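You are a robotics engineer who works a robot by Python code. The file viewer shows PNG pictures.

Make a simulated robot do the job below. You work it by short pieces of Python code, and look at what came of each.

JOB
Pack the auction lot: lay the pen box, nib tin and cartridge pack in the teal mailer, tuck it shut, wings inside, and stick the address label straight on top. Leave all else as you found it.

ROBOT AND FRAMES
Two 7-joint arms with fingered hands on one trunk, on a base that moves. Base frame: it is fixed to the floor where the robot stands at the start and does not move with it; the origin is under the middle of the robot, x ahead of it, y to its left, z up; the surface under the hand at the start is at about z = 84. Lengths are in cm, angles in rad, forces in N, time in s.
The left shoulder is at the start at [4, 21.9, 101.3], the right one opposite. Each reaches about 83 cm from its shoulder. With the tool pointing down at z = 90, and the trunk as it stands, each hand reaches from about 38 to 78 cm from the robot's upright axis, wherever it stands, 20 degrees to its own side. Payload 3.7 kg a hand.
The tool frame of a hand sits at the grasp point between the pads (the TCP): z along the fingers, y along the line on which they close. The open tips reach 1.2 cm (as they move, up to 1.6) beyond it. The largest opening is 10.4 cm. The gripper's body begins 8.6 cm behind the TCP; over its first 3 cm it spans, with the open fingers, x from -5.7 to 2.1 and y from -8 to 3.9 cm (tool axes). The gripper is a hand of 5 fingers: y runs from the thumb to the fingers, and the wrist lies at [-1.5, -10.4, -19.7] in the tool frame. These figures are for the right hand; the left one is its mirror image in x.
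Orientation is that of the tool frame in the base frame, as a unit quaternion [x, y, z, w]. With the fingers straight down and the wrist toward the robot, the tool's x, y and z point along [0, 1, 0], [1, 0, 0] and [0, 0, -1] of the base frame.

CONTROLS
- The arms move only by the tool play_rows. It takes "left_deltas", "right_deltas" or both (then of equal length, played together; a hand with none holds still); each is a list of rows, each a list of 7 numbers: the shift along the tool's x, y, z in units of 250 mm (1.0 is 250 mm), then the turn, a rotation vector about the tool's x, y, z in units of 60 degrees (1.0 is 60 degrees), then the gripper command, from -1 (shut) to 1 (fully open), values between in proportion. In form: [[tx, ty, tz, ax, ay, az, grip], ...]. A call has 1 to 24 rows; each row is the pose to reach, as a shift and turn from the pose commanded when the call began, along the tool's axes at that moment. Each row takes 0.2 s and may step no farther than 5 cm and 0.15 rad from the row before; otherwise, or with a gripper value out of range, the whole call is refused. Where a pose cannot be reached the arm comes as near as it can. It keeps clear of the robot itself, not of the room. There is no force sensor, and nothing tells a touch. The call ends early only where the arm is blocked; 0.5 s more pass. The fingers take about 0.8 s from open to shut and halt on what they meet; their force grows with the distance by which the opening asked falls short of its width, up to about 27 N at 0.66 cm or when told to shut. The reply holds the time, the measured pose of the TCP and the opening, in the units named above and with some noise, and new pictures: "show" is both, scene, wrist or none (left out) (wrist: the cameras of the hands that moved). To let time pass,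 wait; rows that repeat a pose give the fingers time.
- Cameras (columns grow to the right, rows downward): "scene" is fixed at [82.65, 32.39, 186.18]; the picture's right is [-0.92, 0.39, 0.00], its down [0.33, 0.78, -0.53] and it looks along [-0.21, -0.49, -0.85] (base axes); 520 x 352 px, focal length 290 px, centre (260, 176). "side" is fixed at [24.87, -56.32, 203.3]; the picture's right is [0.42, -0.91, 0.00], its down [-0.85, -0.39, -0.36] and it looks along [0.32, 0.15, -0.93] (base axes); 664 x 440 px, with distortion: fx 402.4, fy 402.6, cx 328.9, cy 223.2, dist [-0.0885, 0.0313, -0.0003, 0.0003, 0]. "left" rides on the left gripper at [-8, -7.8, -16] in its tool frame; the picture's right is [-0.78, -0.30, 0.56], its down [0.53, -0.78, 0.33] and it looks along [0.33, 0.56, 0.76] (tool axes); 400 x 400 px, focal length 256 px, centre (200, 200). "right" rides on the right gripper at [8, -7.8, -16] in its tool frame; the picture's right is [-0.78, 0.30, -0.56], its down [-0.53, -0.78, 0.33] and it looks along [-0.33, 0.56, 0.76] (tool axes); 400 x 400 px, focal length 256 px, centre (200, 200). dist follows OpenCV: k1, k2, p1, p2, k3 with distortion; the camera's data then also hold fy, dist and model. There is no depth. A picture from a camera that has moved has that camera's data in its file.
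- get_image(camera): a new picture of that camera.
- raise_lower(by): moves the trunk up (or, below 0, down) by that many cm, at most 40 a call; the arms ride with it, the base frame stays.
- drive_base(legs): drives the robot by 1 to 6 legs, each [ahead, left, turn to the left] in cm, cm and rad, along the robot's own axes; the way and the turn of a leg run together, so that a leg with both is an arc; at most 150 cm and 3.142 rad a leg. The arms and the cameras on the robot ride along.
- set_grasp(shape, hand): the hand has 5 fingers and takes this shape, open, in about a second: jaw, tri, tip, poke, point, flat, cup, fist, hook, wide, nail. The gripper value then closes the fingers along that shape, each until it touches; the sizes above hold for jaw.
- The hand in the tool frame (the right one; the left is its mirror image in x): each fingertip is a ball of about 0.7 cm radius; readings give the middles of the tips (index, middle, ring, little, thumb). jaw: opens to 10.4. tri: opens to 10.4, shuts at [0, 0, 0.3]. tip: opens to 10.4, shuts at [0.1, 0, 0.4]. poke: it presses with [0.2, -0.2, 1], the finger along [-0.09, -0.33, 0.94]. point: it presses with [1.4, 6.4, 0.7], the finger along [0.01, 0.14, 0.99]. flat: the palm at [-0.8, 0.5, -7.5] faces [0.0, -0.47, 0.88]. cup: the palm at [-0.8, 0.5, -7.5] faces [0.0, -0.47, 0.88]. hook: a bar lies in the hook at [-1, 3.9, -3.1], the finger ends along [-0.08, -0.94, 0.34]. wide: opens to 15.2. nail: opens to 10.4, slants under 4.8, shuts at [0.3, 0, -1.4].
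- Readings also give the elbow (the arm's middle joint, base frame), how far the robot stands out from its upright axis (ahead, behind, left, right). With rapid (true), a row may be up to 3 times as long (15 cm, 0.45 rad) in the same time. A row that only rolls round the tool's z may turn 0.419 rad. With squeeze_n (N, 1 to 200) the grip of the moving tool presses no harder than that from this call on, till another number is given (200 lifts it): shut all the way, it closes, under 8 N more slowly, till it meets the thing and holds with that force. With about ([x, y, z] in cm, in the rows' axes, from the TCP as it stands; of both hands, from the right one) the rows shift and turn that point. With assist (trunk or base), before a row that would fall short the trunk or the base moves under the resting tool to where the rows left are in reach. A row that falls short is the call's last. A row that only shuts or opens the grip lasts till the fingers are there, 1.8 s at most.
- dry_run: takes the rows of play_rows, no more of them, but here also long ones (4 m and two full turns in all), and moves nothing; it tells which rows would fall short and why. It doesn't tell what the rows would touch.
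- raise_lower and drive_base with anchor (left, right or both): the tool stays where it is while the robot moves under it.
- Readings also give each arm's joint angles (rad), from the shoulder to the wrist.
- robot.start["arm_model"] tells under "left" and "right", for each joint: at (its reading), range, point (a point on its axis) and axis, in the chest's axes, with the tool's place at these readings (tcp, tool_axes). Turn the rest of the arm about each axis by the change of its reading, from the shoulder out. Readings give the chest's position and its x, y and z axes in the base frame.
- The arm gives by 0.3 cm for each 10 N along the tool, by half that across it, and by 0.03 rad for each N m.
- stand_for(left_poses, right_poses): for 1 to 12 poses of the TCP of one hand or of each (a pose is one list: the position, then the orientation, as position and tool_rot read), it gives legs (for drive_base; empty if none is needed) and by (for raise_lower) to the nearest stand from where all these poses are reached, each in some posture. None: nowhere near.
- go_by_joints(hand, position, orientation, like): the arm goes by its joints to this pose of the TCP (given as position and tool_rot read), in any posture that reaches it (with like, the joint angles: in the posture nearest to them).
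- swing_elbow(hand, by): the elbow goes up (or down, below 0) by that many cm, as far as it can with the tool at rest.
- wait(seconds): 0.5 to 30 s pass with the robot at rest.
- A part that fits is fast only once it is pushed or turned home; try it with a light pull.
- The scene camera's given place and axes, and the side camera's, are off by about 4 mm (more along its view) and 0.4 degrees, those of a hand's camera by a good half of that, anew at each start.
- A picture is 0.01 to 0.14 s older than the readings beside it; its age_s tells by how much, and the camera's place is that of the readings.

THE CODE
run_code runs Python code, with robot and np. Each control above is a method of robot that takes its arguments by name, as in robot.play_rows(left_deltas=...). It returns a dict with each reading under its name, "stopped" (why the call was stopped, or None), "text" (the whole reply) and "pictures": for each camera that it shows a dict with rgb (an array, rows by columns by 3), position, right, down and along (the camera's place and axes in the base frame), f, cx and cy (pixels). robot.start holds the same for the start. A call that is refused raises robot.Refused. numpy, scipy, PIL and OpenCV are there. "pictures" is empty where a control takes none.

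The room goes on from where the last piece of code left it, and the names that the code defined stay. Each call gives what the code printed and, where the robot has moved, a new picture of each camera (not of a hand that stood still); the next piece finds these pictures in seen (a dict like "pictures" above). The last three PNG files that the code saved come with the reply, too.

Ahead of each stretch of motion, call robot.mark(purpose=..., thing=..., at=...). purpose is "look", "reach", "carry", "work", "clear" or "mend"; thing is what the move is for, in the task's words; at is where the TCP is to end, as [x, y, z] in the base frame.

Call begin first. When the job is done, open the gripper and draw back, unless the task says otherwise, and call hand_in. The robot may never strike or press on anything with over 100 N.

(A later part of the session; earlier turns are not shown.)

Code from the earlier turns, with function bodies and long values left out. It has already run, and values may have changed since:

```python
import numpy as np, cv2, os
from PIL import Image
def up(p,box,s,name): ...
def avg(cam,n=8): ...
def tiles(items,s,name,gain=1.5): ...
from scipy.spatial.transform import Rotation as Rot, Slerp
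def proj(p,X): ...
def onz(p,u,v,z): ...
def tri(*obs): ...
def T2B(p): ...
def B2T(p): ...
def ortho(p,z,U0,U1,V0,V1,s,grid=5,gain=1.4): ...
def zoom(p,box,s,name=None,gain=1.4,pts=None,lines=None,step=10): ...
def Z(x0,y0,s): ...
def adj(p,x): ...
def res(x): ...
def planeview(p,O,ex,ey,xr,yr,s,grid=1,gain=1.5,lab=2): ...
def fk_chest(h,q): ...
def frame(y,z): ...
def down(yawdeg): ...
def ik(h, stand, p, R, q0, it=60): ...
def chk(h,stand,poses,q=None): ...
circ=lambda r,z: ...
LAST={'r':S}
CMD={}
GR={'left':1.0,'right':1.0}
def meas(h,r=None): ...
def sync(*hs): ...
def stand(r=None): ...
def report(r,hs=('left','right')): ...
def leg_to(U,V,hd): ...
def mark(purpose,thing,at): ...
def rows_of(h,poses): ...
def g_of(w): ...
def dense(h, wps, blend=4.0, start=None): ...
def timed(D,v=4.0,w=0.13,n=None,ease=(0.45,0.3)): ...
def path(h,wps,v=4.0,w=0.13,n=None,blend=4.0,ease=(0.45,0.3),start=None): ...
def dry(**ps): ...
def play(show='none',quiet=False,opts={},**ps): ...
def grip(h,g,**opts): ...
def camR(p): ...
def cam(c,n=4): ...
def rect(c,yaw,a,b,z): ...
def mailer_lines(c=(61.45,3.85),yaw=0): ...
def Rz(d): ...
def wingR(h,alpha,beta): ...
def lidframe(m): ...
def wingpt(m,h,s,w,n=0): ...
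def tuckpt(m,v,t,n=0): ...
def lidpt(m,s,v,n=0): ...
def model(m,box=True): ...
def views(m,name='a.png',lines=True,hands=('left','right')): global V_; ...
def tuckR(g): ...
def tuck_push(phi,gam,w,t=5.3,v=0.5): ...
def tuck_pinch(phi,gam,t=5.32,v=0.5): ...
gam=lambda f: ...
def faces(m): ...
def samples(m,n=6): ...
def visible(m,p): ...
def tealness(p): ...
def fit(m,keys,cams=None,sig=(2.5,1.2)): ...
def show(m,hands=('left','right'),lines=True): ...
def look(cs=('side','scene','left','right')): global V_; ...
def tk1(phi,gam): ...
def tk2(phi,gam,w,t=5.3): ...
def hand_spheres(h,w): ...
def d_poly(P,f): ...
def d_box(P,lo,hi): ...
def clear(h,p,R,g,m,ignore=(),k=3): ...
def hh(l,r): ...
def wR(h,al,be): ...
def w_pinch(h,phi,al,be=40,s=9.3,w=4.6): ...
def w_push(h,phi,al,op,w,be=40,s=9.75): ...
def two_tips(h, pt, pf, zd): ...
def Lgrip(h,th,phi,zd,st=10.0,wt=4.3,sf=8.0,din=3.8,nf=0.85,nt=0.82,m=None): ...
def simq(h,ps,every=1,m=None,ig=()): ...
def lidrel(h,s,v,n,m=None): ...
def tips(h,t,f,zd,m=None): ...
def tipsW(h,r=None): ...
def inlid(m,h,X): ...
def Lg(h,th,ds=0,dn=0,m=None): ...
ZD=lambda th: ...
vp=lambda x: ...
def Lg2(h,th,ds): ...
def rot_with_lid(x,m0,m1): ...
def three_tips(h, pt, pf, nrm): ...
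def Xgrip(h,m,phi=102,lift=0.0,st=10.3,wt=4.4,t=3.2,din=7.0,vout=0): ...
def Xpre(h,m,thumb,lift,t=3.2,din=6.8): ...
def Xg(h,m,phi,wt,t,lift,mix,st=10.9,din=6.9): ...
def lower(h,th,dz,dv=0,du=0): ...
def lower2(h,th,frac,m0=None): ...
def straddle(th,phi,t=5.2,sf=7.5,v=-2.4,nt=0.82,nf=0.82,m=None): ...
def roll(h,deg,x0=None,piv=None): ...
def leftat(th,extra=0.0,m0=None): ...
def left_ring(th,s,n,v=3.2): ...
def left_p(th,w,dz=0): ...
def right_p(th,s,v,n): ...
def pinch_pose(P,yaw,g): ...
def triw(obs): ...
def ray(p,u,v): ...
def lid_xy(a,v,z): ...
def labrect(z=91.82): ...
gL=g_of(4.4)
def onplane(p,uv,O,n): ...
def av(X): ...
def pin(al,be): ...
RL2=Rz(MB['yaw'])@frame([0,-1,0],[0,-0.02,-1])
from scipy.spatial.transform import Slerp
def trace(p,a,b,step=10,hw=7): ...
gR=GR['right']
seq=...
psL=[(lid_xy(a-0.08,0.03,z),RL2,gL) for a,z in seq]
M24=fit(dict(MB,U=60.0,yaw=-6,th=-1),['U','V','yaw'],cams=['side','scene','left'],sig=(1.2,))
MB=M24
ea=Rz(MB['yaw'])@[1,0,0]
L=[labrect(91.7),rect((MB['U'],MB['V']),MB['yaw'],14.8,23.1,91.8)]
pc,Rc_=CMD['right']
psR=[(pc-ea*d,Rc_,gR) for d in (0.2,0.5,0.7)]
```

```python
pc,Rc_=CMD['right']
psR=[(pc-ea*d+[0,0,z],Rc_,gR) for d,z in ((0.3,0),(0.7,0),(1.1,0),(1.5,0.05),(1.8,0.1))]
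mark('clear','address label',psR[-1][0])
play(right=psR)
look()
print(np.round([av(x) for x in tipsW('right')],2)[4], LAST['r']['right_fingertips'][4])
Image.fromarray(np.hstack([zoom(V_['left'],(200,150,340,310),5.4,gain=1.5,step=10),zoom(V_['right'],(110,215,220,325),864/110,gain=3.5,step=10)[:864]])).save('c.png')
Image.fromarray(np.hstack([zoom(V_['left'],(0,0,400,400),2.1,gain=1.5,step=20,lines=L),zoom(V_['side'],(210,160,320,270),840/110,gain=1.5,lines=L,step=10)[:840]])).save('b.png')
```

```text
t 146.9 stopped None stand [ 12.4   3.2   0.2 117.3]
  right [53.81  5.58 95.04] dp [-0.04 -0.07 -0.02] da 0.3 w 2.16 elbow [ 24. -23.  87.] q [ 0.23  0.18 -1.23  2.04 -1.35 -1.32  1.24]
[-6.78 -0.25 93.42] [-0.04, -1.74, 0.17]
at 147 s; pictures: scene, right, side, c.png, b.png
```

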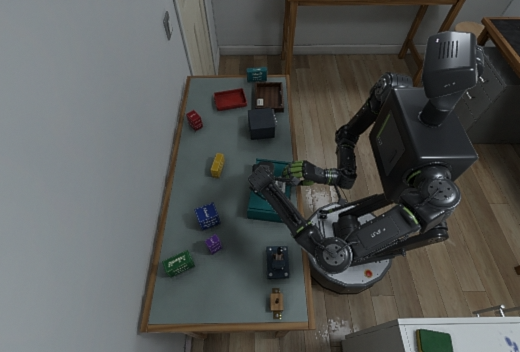

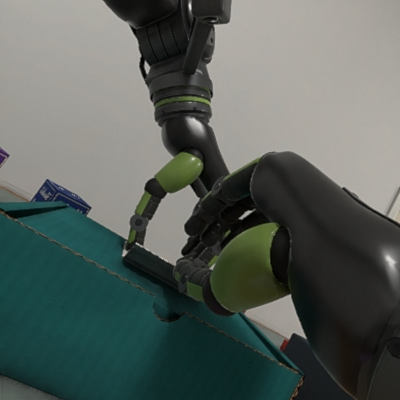

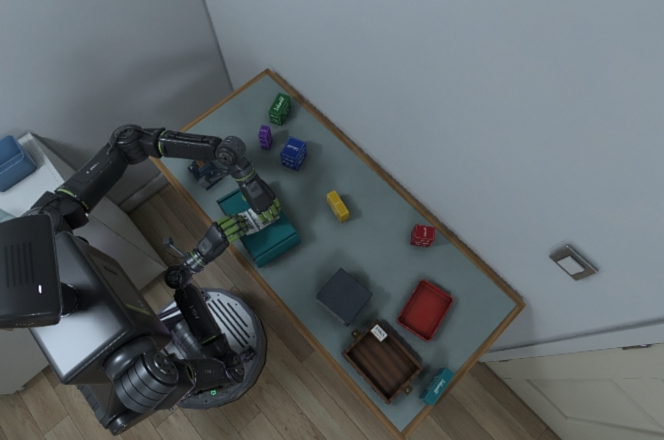

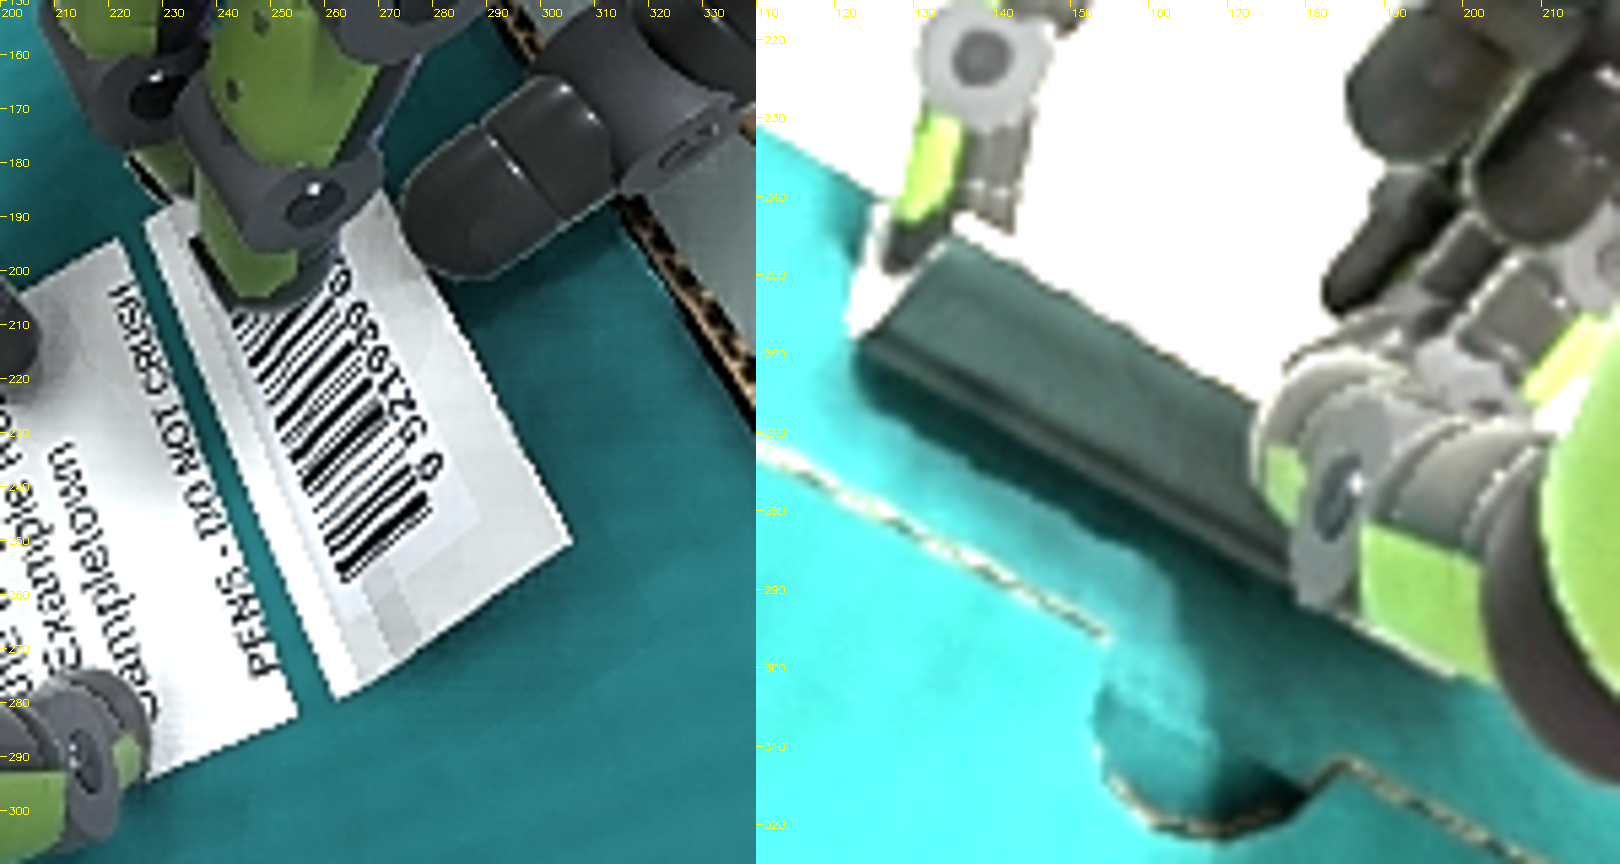

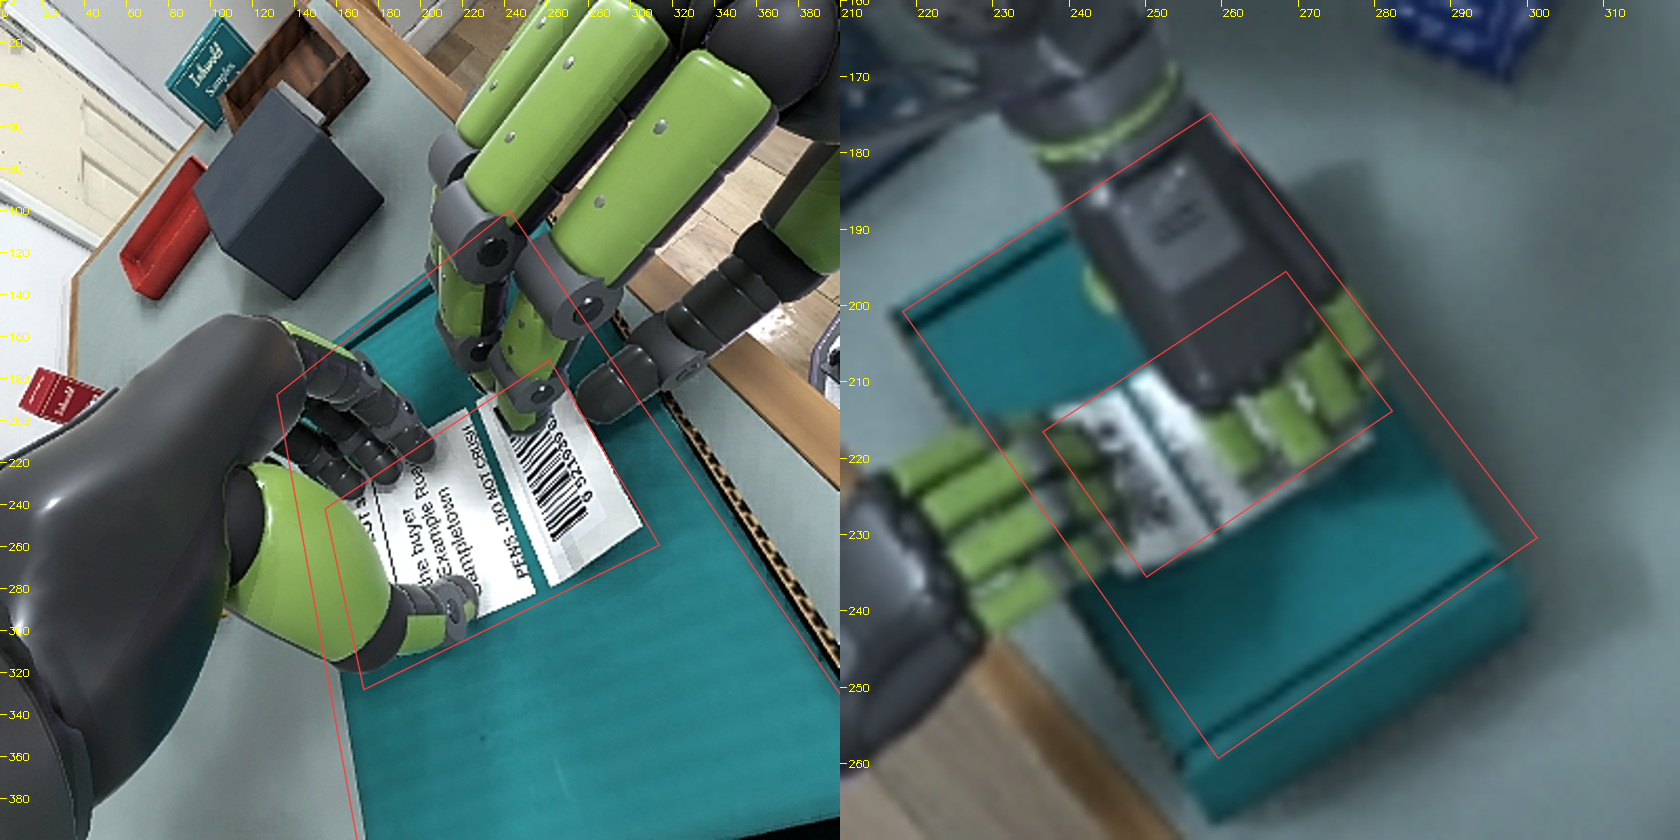

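```python
M25=fit(dict(MB,U=59.0,V=5.0,yaw=-7,th=-1),['U','V','yaw'],cams=['side','scene','left'],sig=(2,1.2,))
MB=M25; ea=Rz(MB['yaw'])@[1,0,0]; e_=Rz(MB['yaw'])@[0,1,0]
for k,o in {'FL':dict(right=(135.3,244.3),left=(306,250.5)),'H2':dict(right=(122.5,258),left=(261,280))}.items():
    X,e=triw(o); print(k,av(X).round(2),e)
for uv in [(227,294.5),(255,282.7),(221.5,194.3),(205,204)]: print('flat',uv,av(onplane(V_['left'],uv,[0,0,91.68],np.array([0,0,1.]))).round(2))
print(np.round([av(x) for x in tipsW('right')],2))
L=[labrect(91.7),rect((MB['U'],MB['V']),MB['yaw'],14.8,23.1,91.8)]
Image.fromarray(np.hstack([zoom(V_['left'],(255,165,315,225),14,gain=1.6,step=10),zoom(V_['right'],(150,240,210,300),14,gain=2.6,step=10)])).save('c.png')
Image.fromarray(np.hstack([zoom(V_['left'],(0,0,400,400),2.1,gain=1.5,step=20,lines=L),zoom(V_['side'],(210,160,320,270),840/110,gain=1.5,lines=L,step=10)[:840]])).save('b.png')
```

```text
{'U': 59.01, 'V': 5.07, 'yaw': -8.53, 'th': -1.0, 'wl': 88.73, 'wr': 89.56, 'tk': 90.0} -35.1
FL [-4.92  3.52 93.18] [0.38 0.12 0.13 0.34]
H2 [-1.11  3.5  91.15] [0.21 0.08 0.07 0.19]
flat (227, 294.5) [ 1.43  3.55 91.68]
flat (255, 282.7) [-0.82  3.57 91.68]
flat (221.5, 194.3) [-0.78 -3.99 91.68]
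flat (205, 204) [ 0.93 -4.02 91.68]
[[-4.17  0.5  96.33]
 [-3.91 -1.23 96.39]
 [-4.01 -2.91 96.61]
 [-4.85 -4.48 97.33]
 [-5.86 -0.4  93.42]]
at 147 s; pictures: c.png, b.png
```

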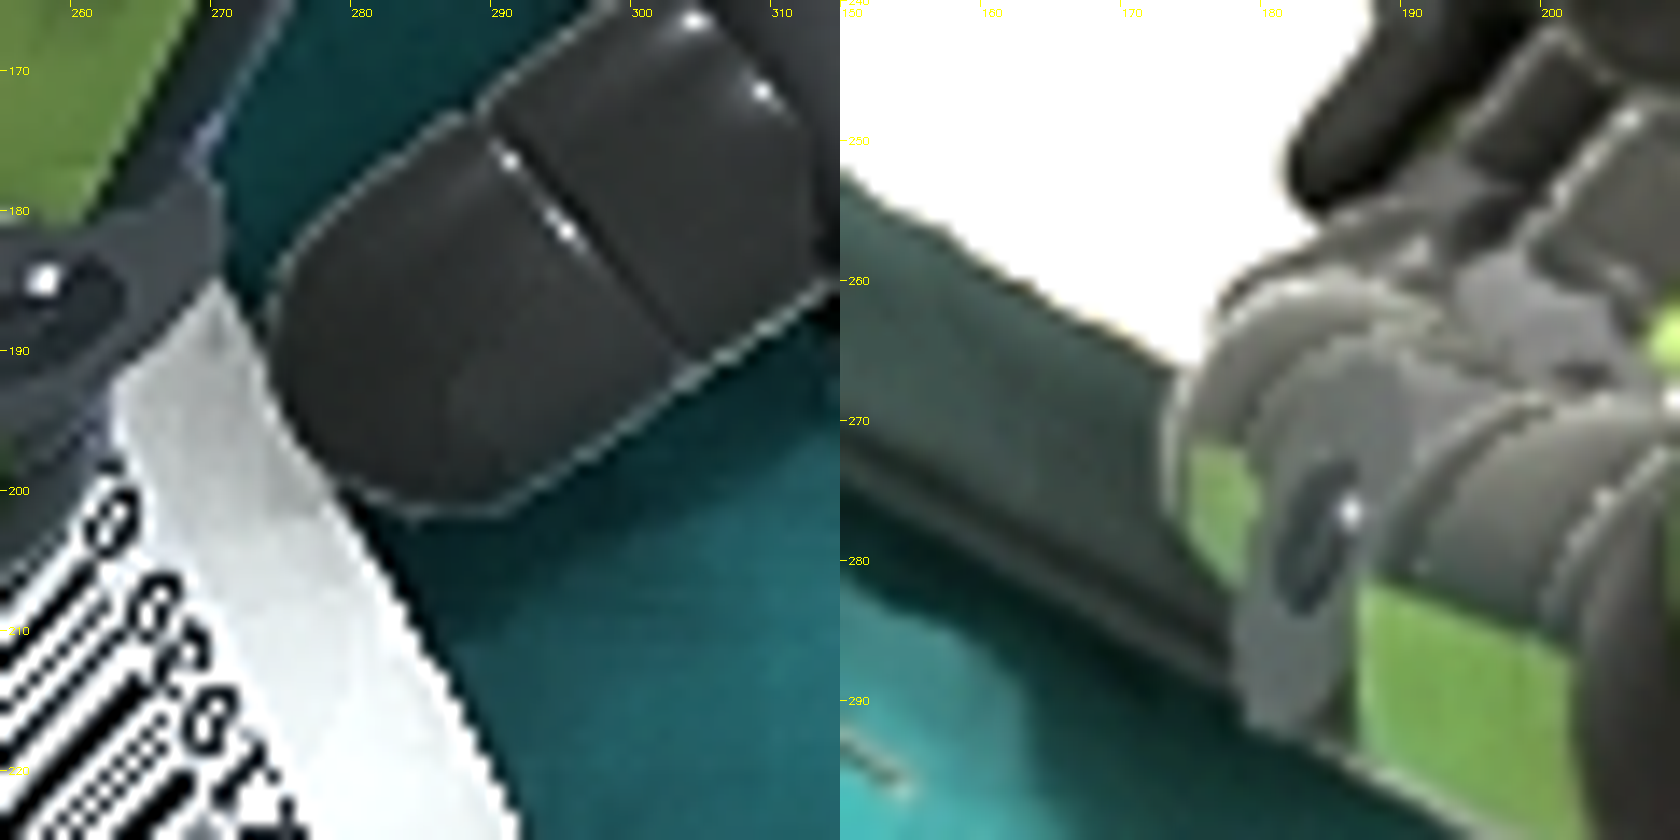

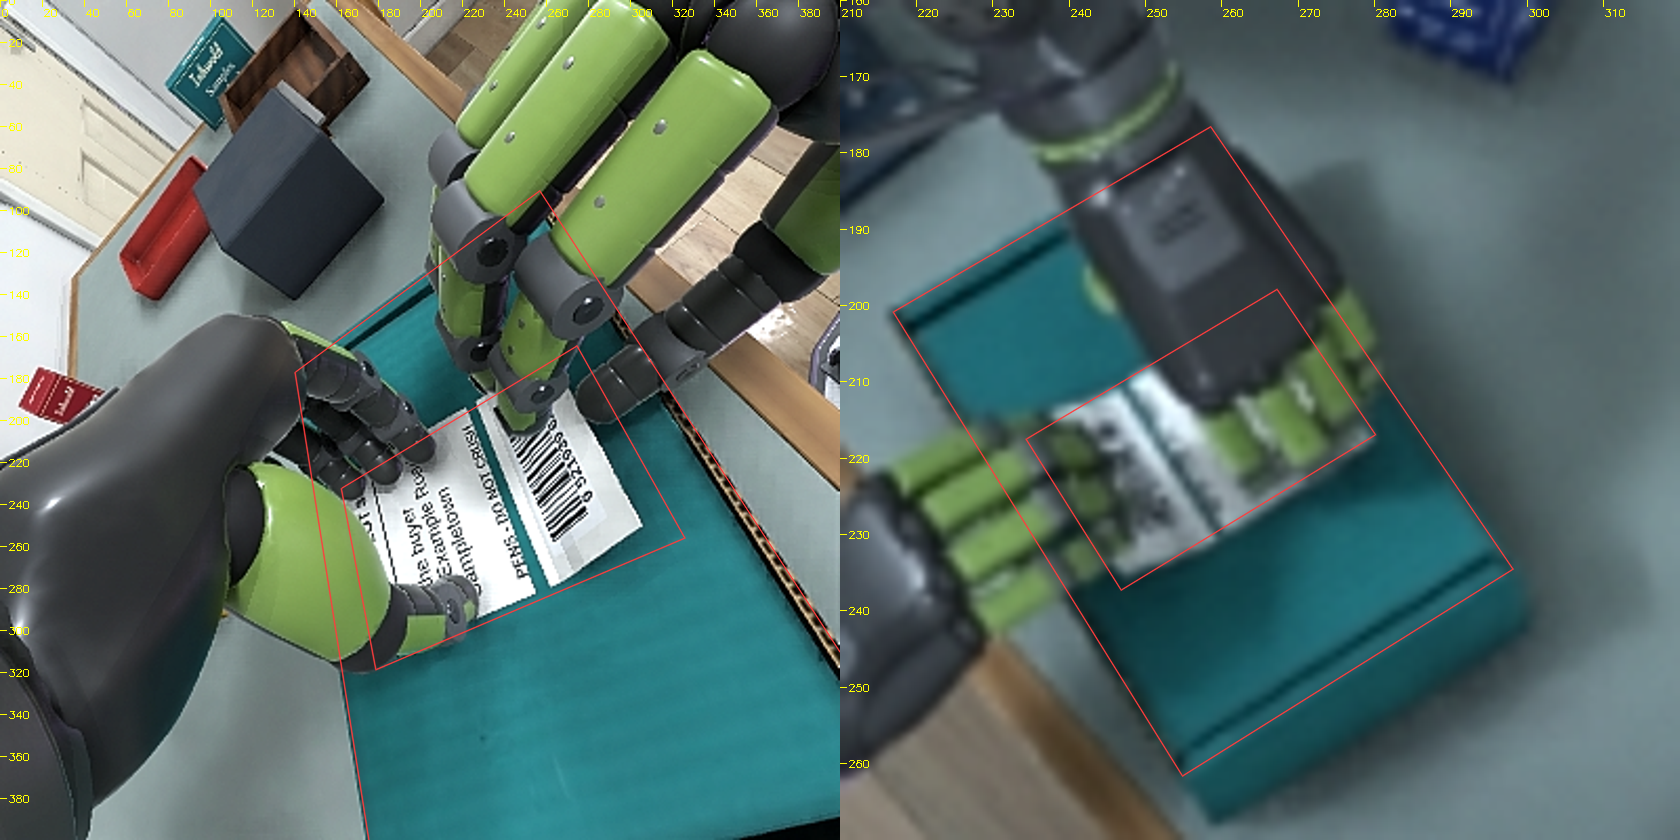

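```python
pc,Rc_=CMD['right']
psR=[(pc-ea*d+[0,0,z],Rc_,gR) for d,z in ((0.3,-0.05),(0.7,-0.1),(1.0,-0.1))]
mark('clear','address label',psR[-1][0])
play(right=psR)
look()
Image.fromarray(np.hstack([zoom(V_['left'],(200,140,350,310),5.0,gain=1.5,step=10),zoom(V_['right'],(110,215,220,325),850/110,gain=3.0,step=10)[:850]])).save('c.png')
Image.fromarray(np.hstack([zoom(V_['left'],(0,0,400,400),2.1,gain=1.5,step=20,lines=L),zoom(V_['side'],(210,160,320,270),840/110,gain=1.5,lines=L,step=10)[:840]])).save('b.png')
```

```text
t 147.9 stopped None stand [ 12.4   3.2   0.2 117.3]
  right [52.89  5.55 94.83] dp [ 0.03 -0.24 -0.13] da 0.4 w 2.2 elbow [ 24. -22.  86.] q [ 0.21  0.18 -1.25  2.05 -1.38 -1.33  1.24]
at 148 s; pictures: scene, right, side, c.png, b.png
```

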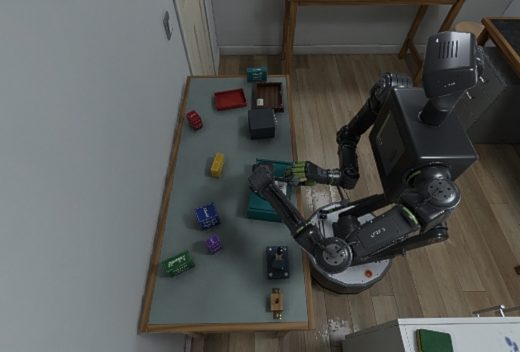

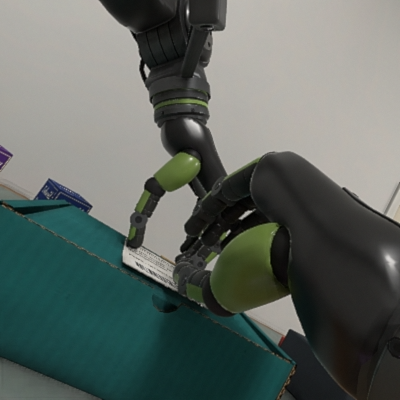

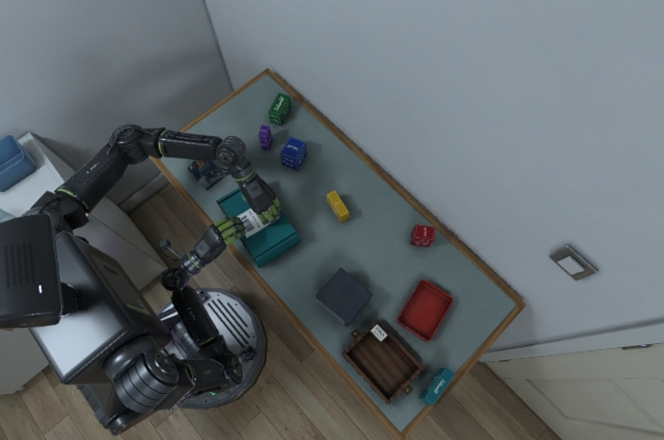

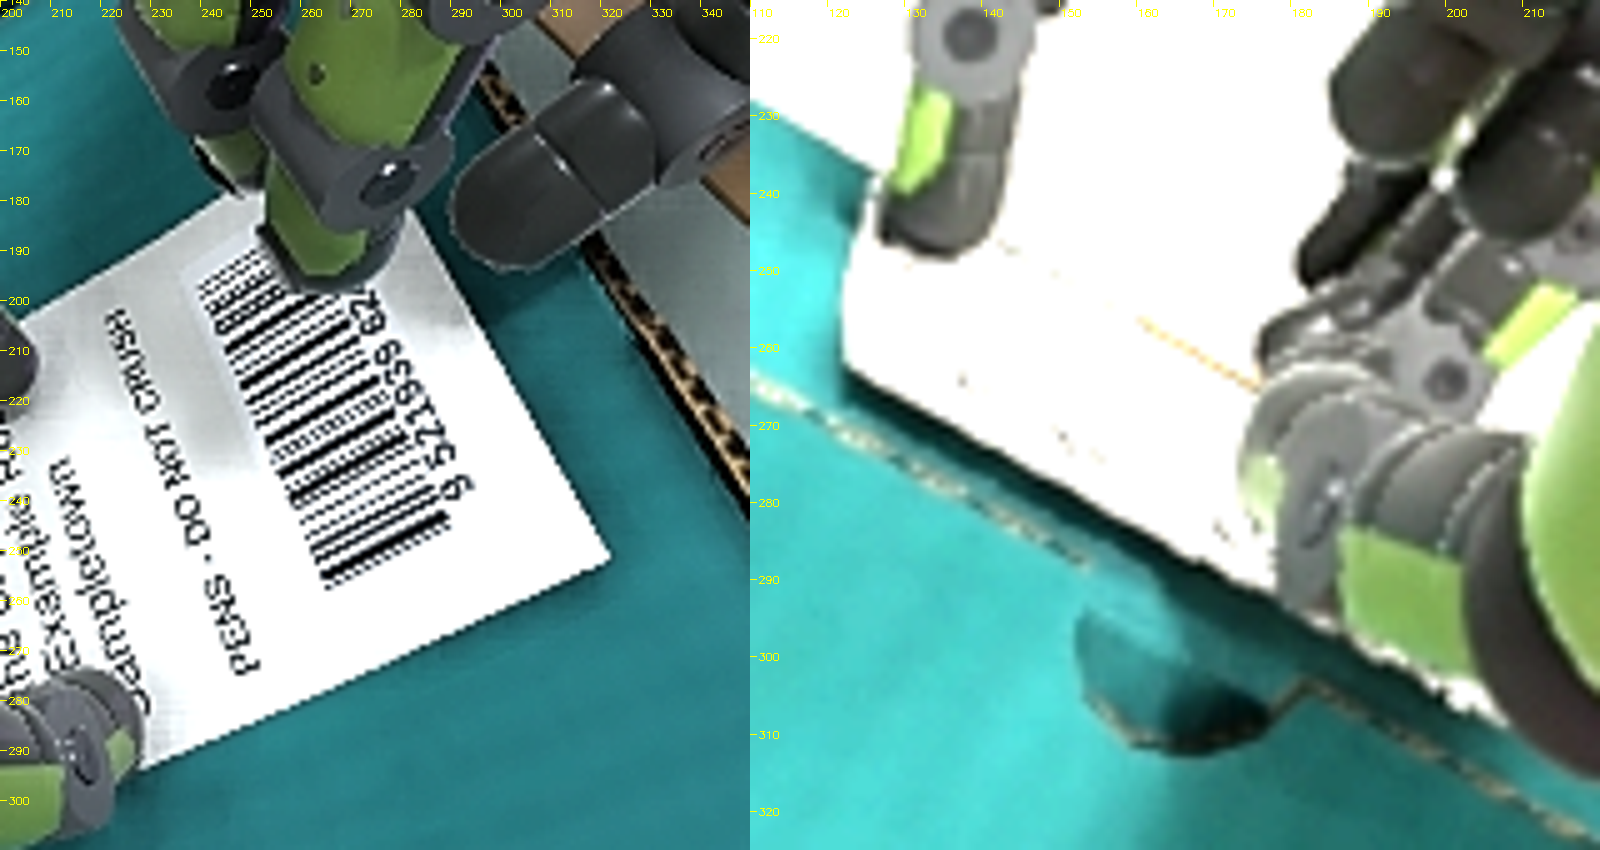

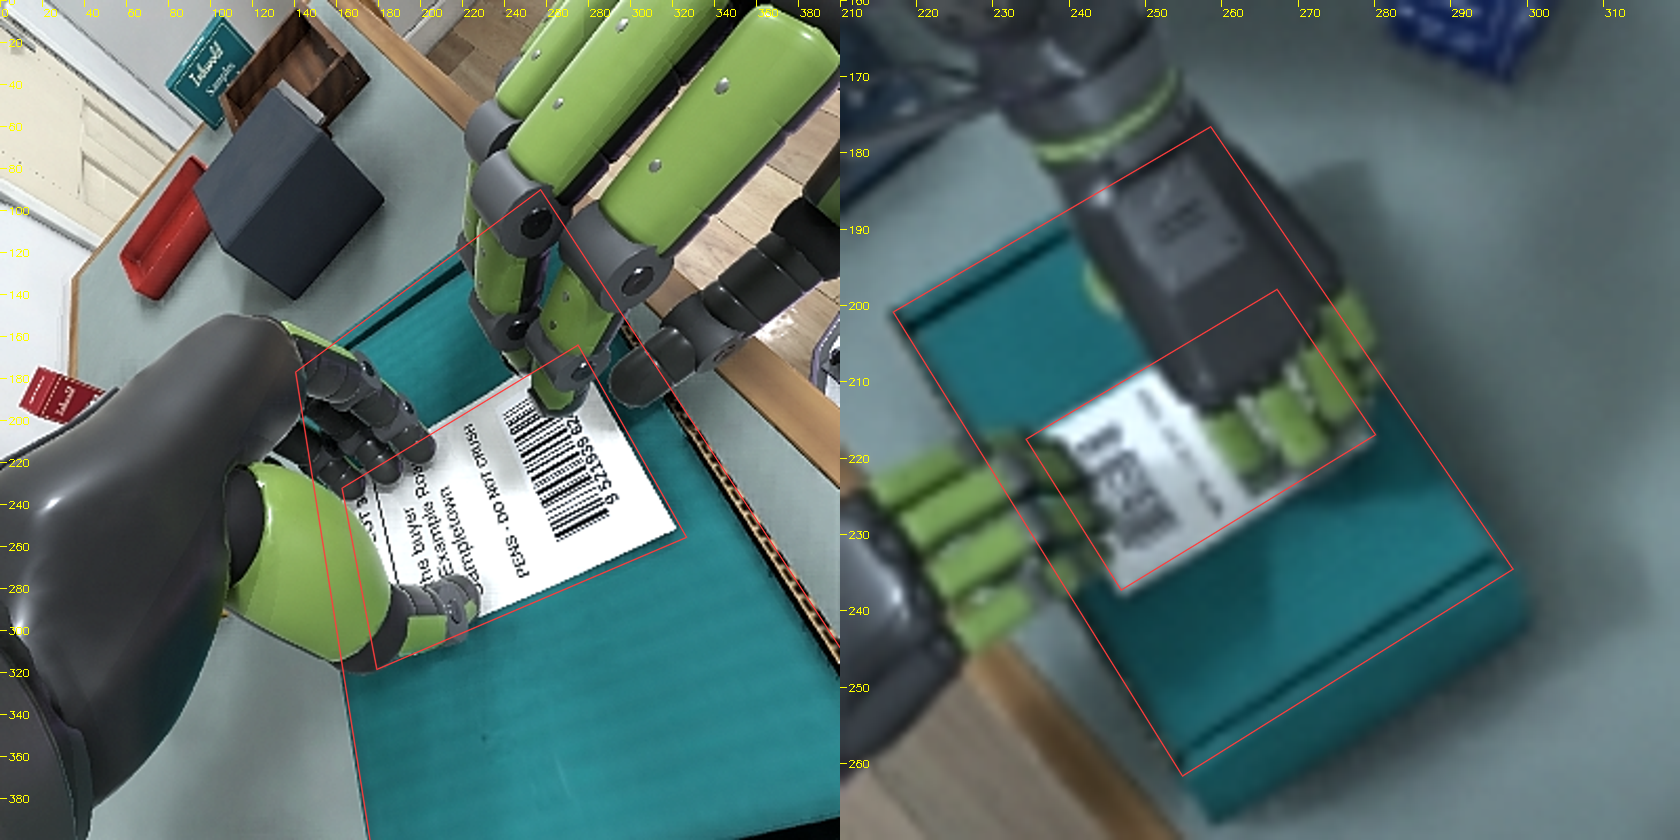

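```python
pc,Rc_=CMD['right']
RL3=Rz(MB['yaw'])@frame([0,-1,0],[0,-0.02,-1]); sl=Slerp([0,1],Rot.from_matrix([RL2,RL3]))
a0=av(CMD['left'][0]); print(a0)
seq=[(0,92.7),(0,93.5),(0.12,94.2),(0.45,94.4),(0.8,94.1),(0.97,93.4),(1,92.8),(1,92.4),(1,92.15),(1,92.1),(1,92.1)]
psL=[(lid_xy(a0[0]+(-4.05-a0[0])*f,a0[1]+(-0.05-a0[1])*f,z),sl(f).as_matrix(),gL) for f,z in seq]
psR=path('right',[([49.8,4.5,96.3],None,g_of(3.5)),([46.5,-1,97.5],Rz(0)@tuckR(70),1.0)],n=len(seq),blend=3)
print([round(hh(l,r),1) for l,r in zip(psL,psR)],min(vp(l) for l in psL)); simq('right',psR,every=2)
ok=dry(left=psL,right=psR)
if ok and min(hh(l,r) for l,r in zip(psL,psR))>1.5:
    mark('work','address label: press its near end onto the lid',psL[-1][0])
    play(left=psL,right=psR)
    look()
    print(np.round([av(x) for x in tipsW('left')],2))
    Image.fromarray(np.hstack([zoom(V_['left'],(0,0,400,400),2.1,gain=1.4,step=20,lines=L),zoom(V_['right'],(0,130,240,370),840/240,gain=1.6,step=20)[:840]])).save('b.png')
```

```text
[ 1.54  0.16 92.25]
[np.float64(4.6), np.float64(5.2), np.float64(5.3), np.float64(3.9), np.float64(2.2), np.float64(1.3), np.float64(1.7), np.float64(2.7), np.float64(3.8), np.float64(4.5), np.float64(4.8)] 14.215755936288545
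0 [52.4  5.6 95.1] q [ 0.2  0.2 -1.3  2.1 -1.4 -1.3  1.2] e 0.0/0 ext 35 elb [ 23. -23.  87.] thumb_tip/wallF 0.9 thumb_tip/flap 1.2
2 [50.7  4.8 95.9] q [ 0.2  0.2 -1.3  2.1 -1.4 -1.3  1.2] e 0.0/0 ext 33 elb [ 22. -23.  87.] thumb_tip/wallF 1.8 thumb_tip/flap 2.2
4 [49.2  3.4 96.5] q [ 0.1  0.3 -1.3  2.2 -1.5 -1.3  1.2] e 0.0/0 ext 32 elb [ 21. -25.  87.] thumb_tip/wallF 2.9 thumb_tip/flap 3.3
6 [48.   1.5 96.9] q [ 0.1  0.3 -1.3  2.2 -1.5 -1.3  1.3] e 0.0/0 ext 30 elb [ 20. -27.  87.] thumb_tip/wallF 3.8 thumb_tip/lid 4.1
8 [47.  -0.2 97.3] q [ 0.1  0.4 -1.3  2.3 -1.6 -1.3  1.3] e 0.0/0 ext 29 elb [ 20. -30.  88.] thumb_tip/wallF 4.7 thumb_tip/flap 5.0
10 [46.5 -1.  97.5] q [ 0.1  0.5 -1.3  2.3 -1.6 -1.3  1.3] e 0.0/0 ext 29 elb [ 19. -31.  88.] thumb_tip/wallF 5.1 thumb_tip/lid 5.3
11 rows; every row is in reach
at 148 s; pictures: scene, side
```

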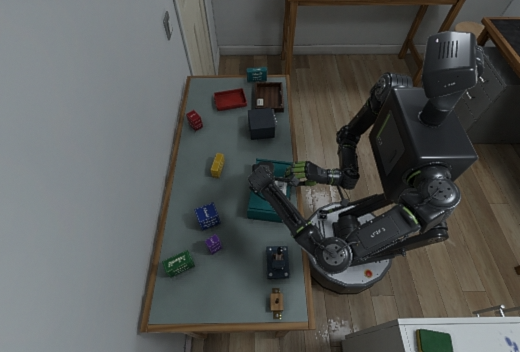

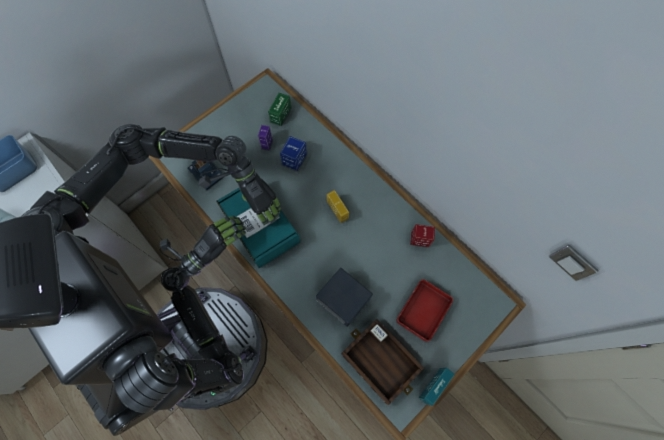

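```python
psR=path('right',[([49.3,4.5,96.3],None,g_of(3.0)),([46.0,-1,97.3],Rz(0)@tuckR(70),1.0)],n=7,blend=3); psR=psR+[psR[-1]]*(len(psL)-7)
print([round(hh(l,r),1) for l,r in zip(psL,psR)],[clear('right',*x,MB,k=1) for x in psR[:7]])
ok=dry(left=psL,right=psR)
if ok and min(hh(l,r) for l,r in zip(psL,psR))>1.5:
    mark('work','address label: press its near end onto the lid',psL[-1][0])
    play(left=psL,right=psR)
    look()
    print(np.round([av(x) for x in tipsW('left')],2))
    Image.fromarray(np.hstack([zoom(V_['left'],(0,0,400,400),2.1,gain=1.4,step=20,lines=L),zoom(V_['right'],(0,130,240,370),840/240,gain=1.6,step=20)[:840]])).save('b.png')
```

```text
[np.float64(5.0), np.float64(6.2), np.float64(6.5), np.float64(5.1), np.float64(3.9), np.float64(4.2), np.float64(4.8), np.float64(4.9), np.float64(5.0), np.float64(5.1), np.float64(5.1)] ['thumb_tip/wallF 1.0', 'thumb_tip/wallF 1.9', 'thumb_tip/wallF 3.1', 'thumb_tip/wallF 4.0', 'thumb_tip/wallF 4.7', 'thumb_tip/wallF 5.3', 'thumb_tip/wallF 5.6']
11 rows; every row is in reach
t 150.4 stopped None stand [ 12.4   3.2   0.2 117.3]
  left [54.96  5.5  92.51] dp [-0.03 -0.12  0.41] da 0.4 w 4.42 elbow [ 43.  41. 109.] q [ 1.26  0.58 -1.33  1.72  1.73 -1.15 -0.7 ]
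  right [45.95 -1.01 97.21] dp [-0.05 -0.01 -0.09] da 0.2 w 10.4 elbow [ 20. -31.  88.] q [ 0.1   0.46 -1.37  2.28 -1.63 -1.38  1.34]
[[-4.72 -3.11 92.29]
 [-2.97 -3.07 92.08]
 [-1.4  -3.16 92.45]
 [ 0.18 -3.33 93.78]
 [-4.06  2.84 92.16]]
at 150 s; pictures: scene, right, left, side, b.png
```

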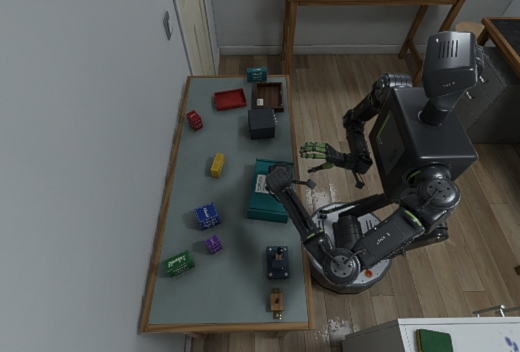

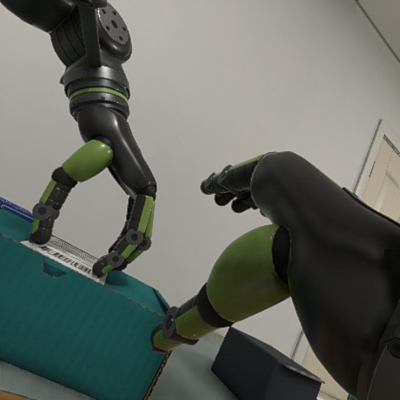

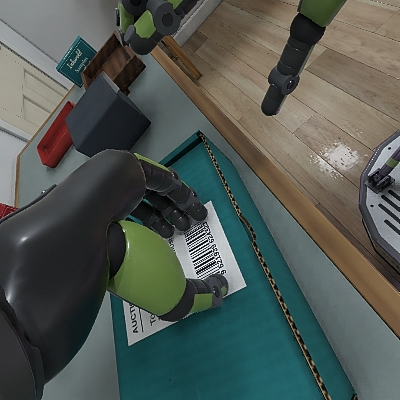

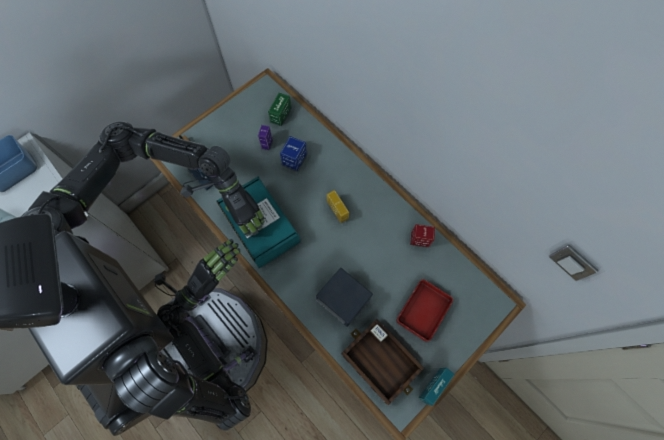

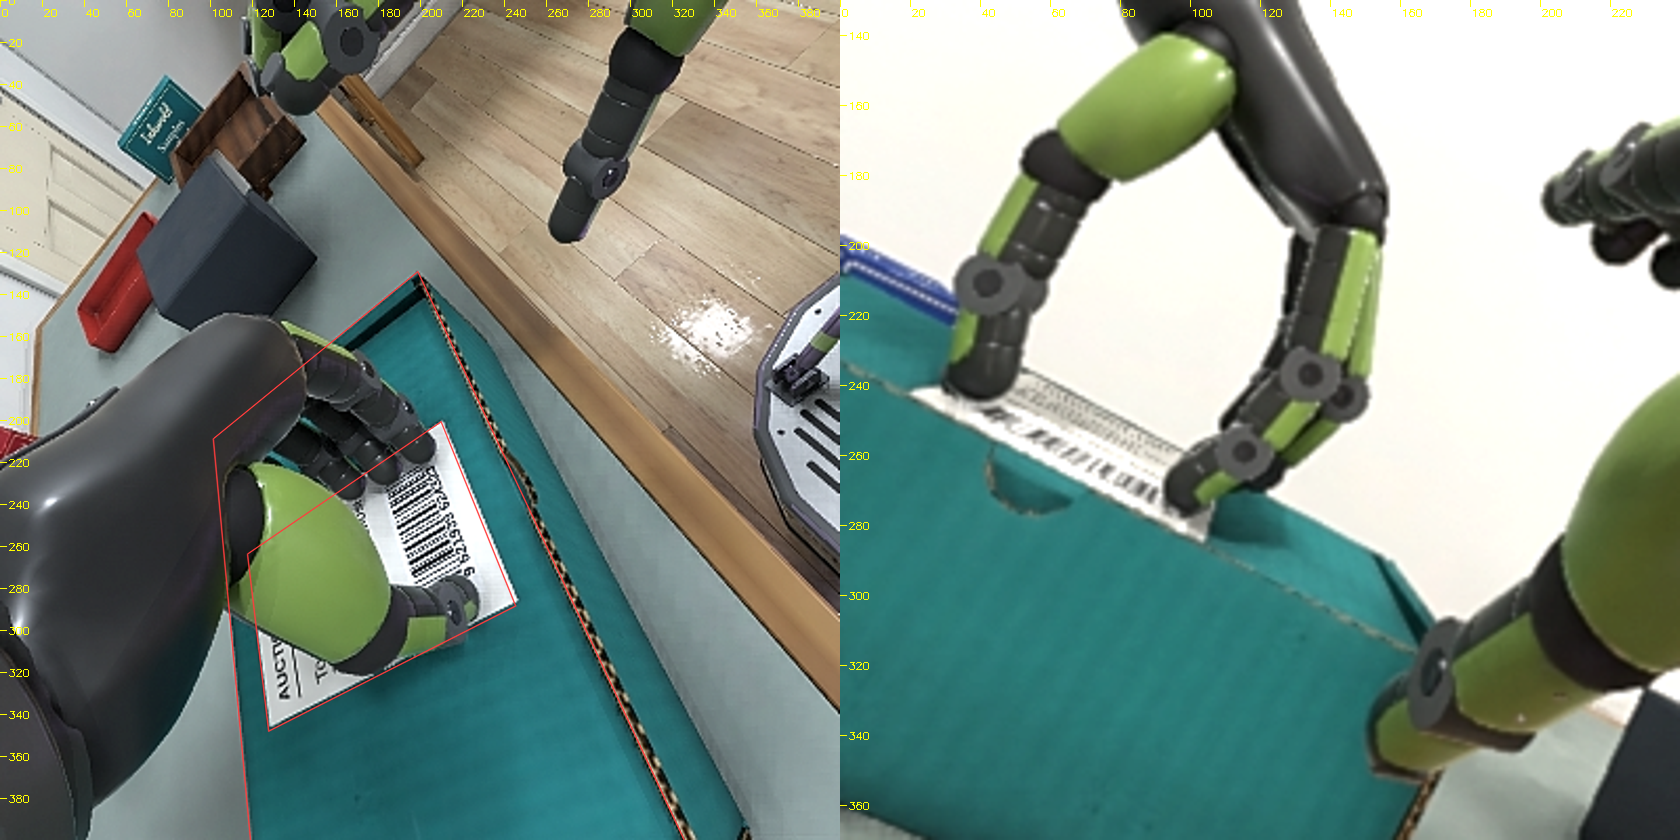

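```python
pl=CMD['left'][0]
psL=[(pl+[0,0,dz],RL3,gL) for dz in (0.6,1.5,2.1)]
mark('clear','address label',psL[-1][0])
play(left=psL)
look()
Image.fromarray(np.hstack([zoom(V_['left'],(100,170,280,370),4.3,gain=1.3,step=20),zoom(V_['right'],(0,200,140,320),860/120,gain=1.5,step=20)[:860]])).save('b.png')
```

```text
t 151.5 stopped None stand [ 12.5   3.2   0.2 117.2]
  left [55.01  5.38 94.24] dp [ 0.02 -0.24  0.04] da 0.2 w 4.41 elbow [ 43.  41. 111.] q [ 1.31  0.58 -1.33  1.73  1.77 -1.16 -0.68]
at 151 s; pictures: scene, left, side, b.png
```

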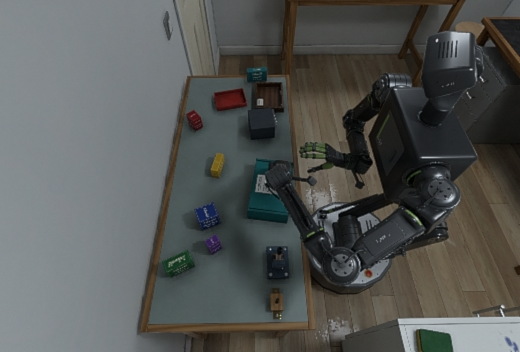

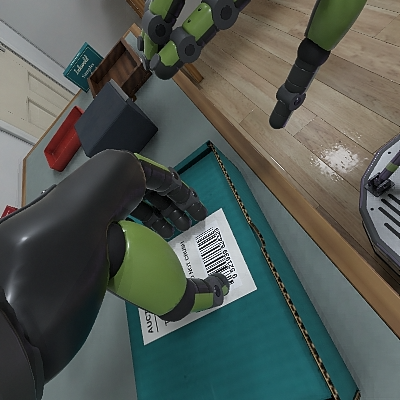

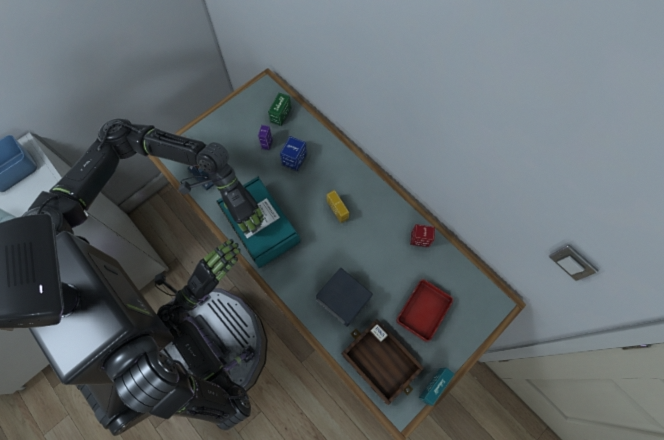

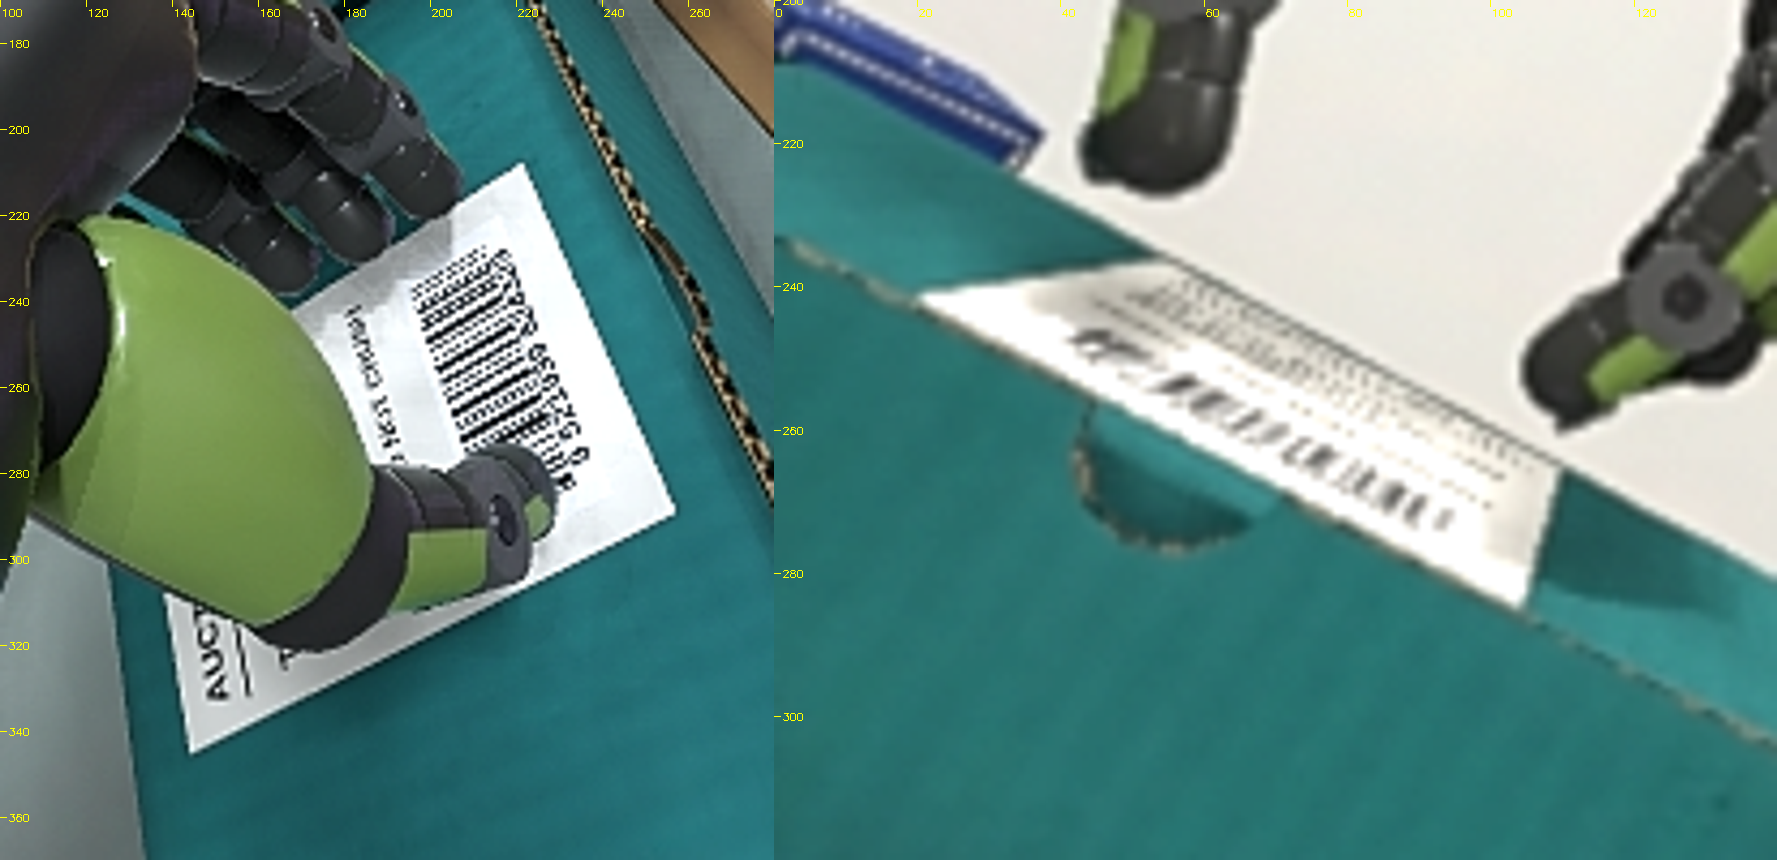

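```python
def lab_corners(tag):
    # label corners from the side camera, in the mailer's frame
    p=V_['side']; s=12; im=planeview(p,lid_xy(0,0,91.6),-Rz(MB['yaw'])@[0,1,0],Rz(MB['yaw'])@[1,0,0],(-14,14),(-10,10),30,grid=0,gain=1.3)
    return im
before=lab_corners('a')
seq=[(-3.3,-0.5,94.3),(-1.7,-1.5,94.4),(-0.3,-2.3,94.0),(0.1,-2.5,93.3),(0.1,-2.5,92.75),(0.1,-2.5,92.4),(0.1,-2.5,92.35)]
psL=[(lid_xy(a,v,z),RL3,gL) for a,v,z in seq]
mark('work','address label: press and rub its middle',psL[-1][0])
play(left=psL)
look(('left','right','side')); A=dict(V_); TA=tipsW('left'); print(np.round([av(x) for x in TA],2))
psL=[(lid_xy(0.1,-2.5-d/2,92.35),RL3,g_of(4.4-d)) for d in (0.4,0.8,1.2,1.2)]
play(left=psL)
look(('left','right','side')); print(np.round([av(x) for x in tipsW('left')],2))
pv=lambda p:planeview(p,lid_xy(0,0,91.6),-Rz(MB['yaw'])@[0,1,0],Rz(MB['yaw'])@[1,0,0],(-13,13),(-9,9),32,grid=1,gain=1.3)
Image.fromarray(np.vstack([np.hstack([pv(A['left']),pv(V_['left'])]),np.hstack([pv(A['side']),pv(V_['side'])])])).save('a.png')
Image.fromarray(np.hstack([zoom(A['right'],(0,190,180,340),4.8,gain=1.5,step=20),zoom(V_['right'],(0,190,180,340),4.8,gain=1.5,step=20)])).save('b.png')
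```

```text
t 153.1 stopped None stand [ 12.5   3.2   0.2 117.2]
  left [58.71  2.55 92.64] dp [-0.02 -0.03  0.29] da 0.2 w 4.4 elbow [ 45.  37. 110.] q [ 1.3   0.44 -1.33  1.5   1.76 -1.17 -0.77]
[[-0.56 -5.47 92.43]
 [ 1.19 -5.43 92.22]
 [ 2.76 -5.51 92.58]
 [ 4.34 -5.68 93.91]
 [ 0.02  0.42 92.4 ]]
t 154.4 stopped None stand [ 12.5   3.2   0.2 117.2]
  left [58.57  1.66 92.63] dp [-0.07 -0.33  0.28] da 0.2 w 2.96 elbow [ 45.  37. 110.] q [ 1.3   0.42 -1.33  1.5   1.75 -1.16 -0.75]
[[-0.48 -5.79 92.27]
 [ 1.17 -5.75 92.26]
 [ 2.77 -5.8  92.67]
 [ 4.25 -5.96 93.9 ]
 [-0.01 -1.42 92.36]]
at 154 s; pictures: scene, left, side, a.png, b.png
```

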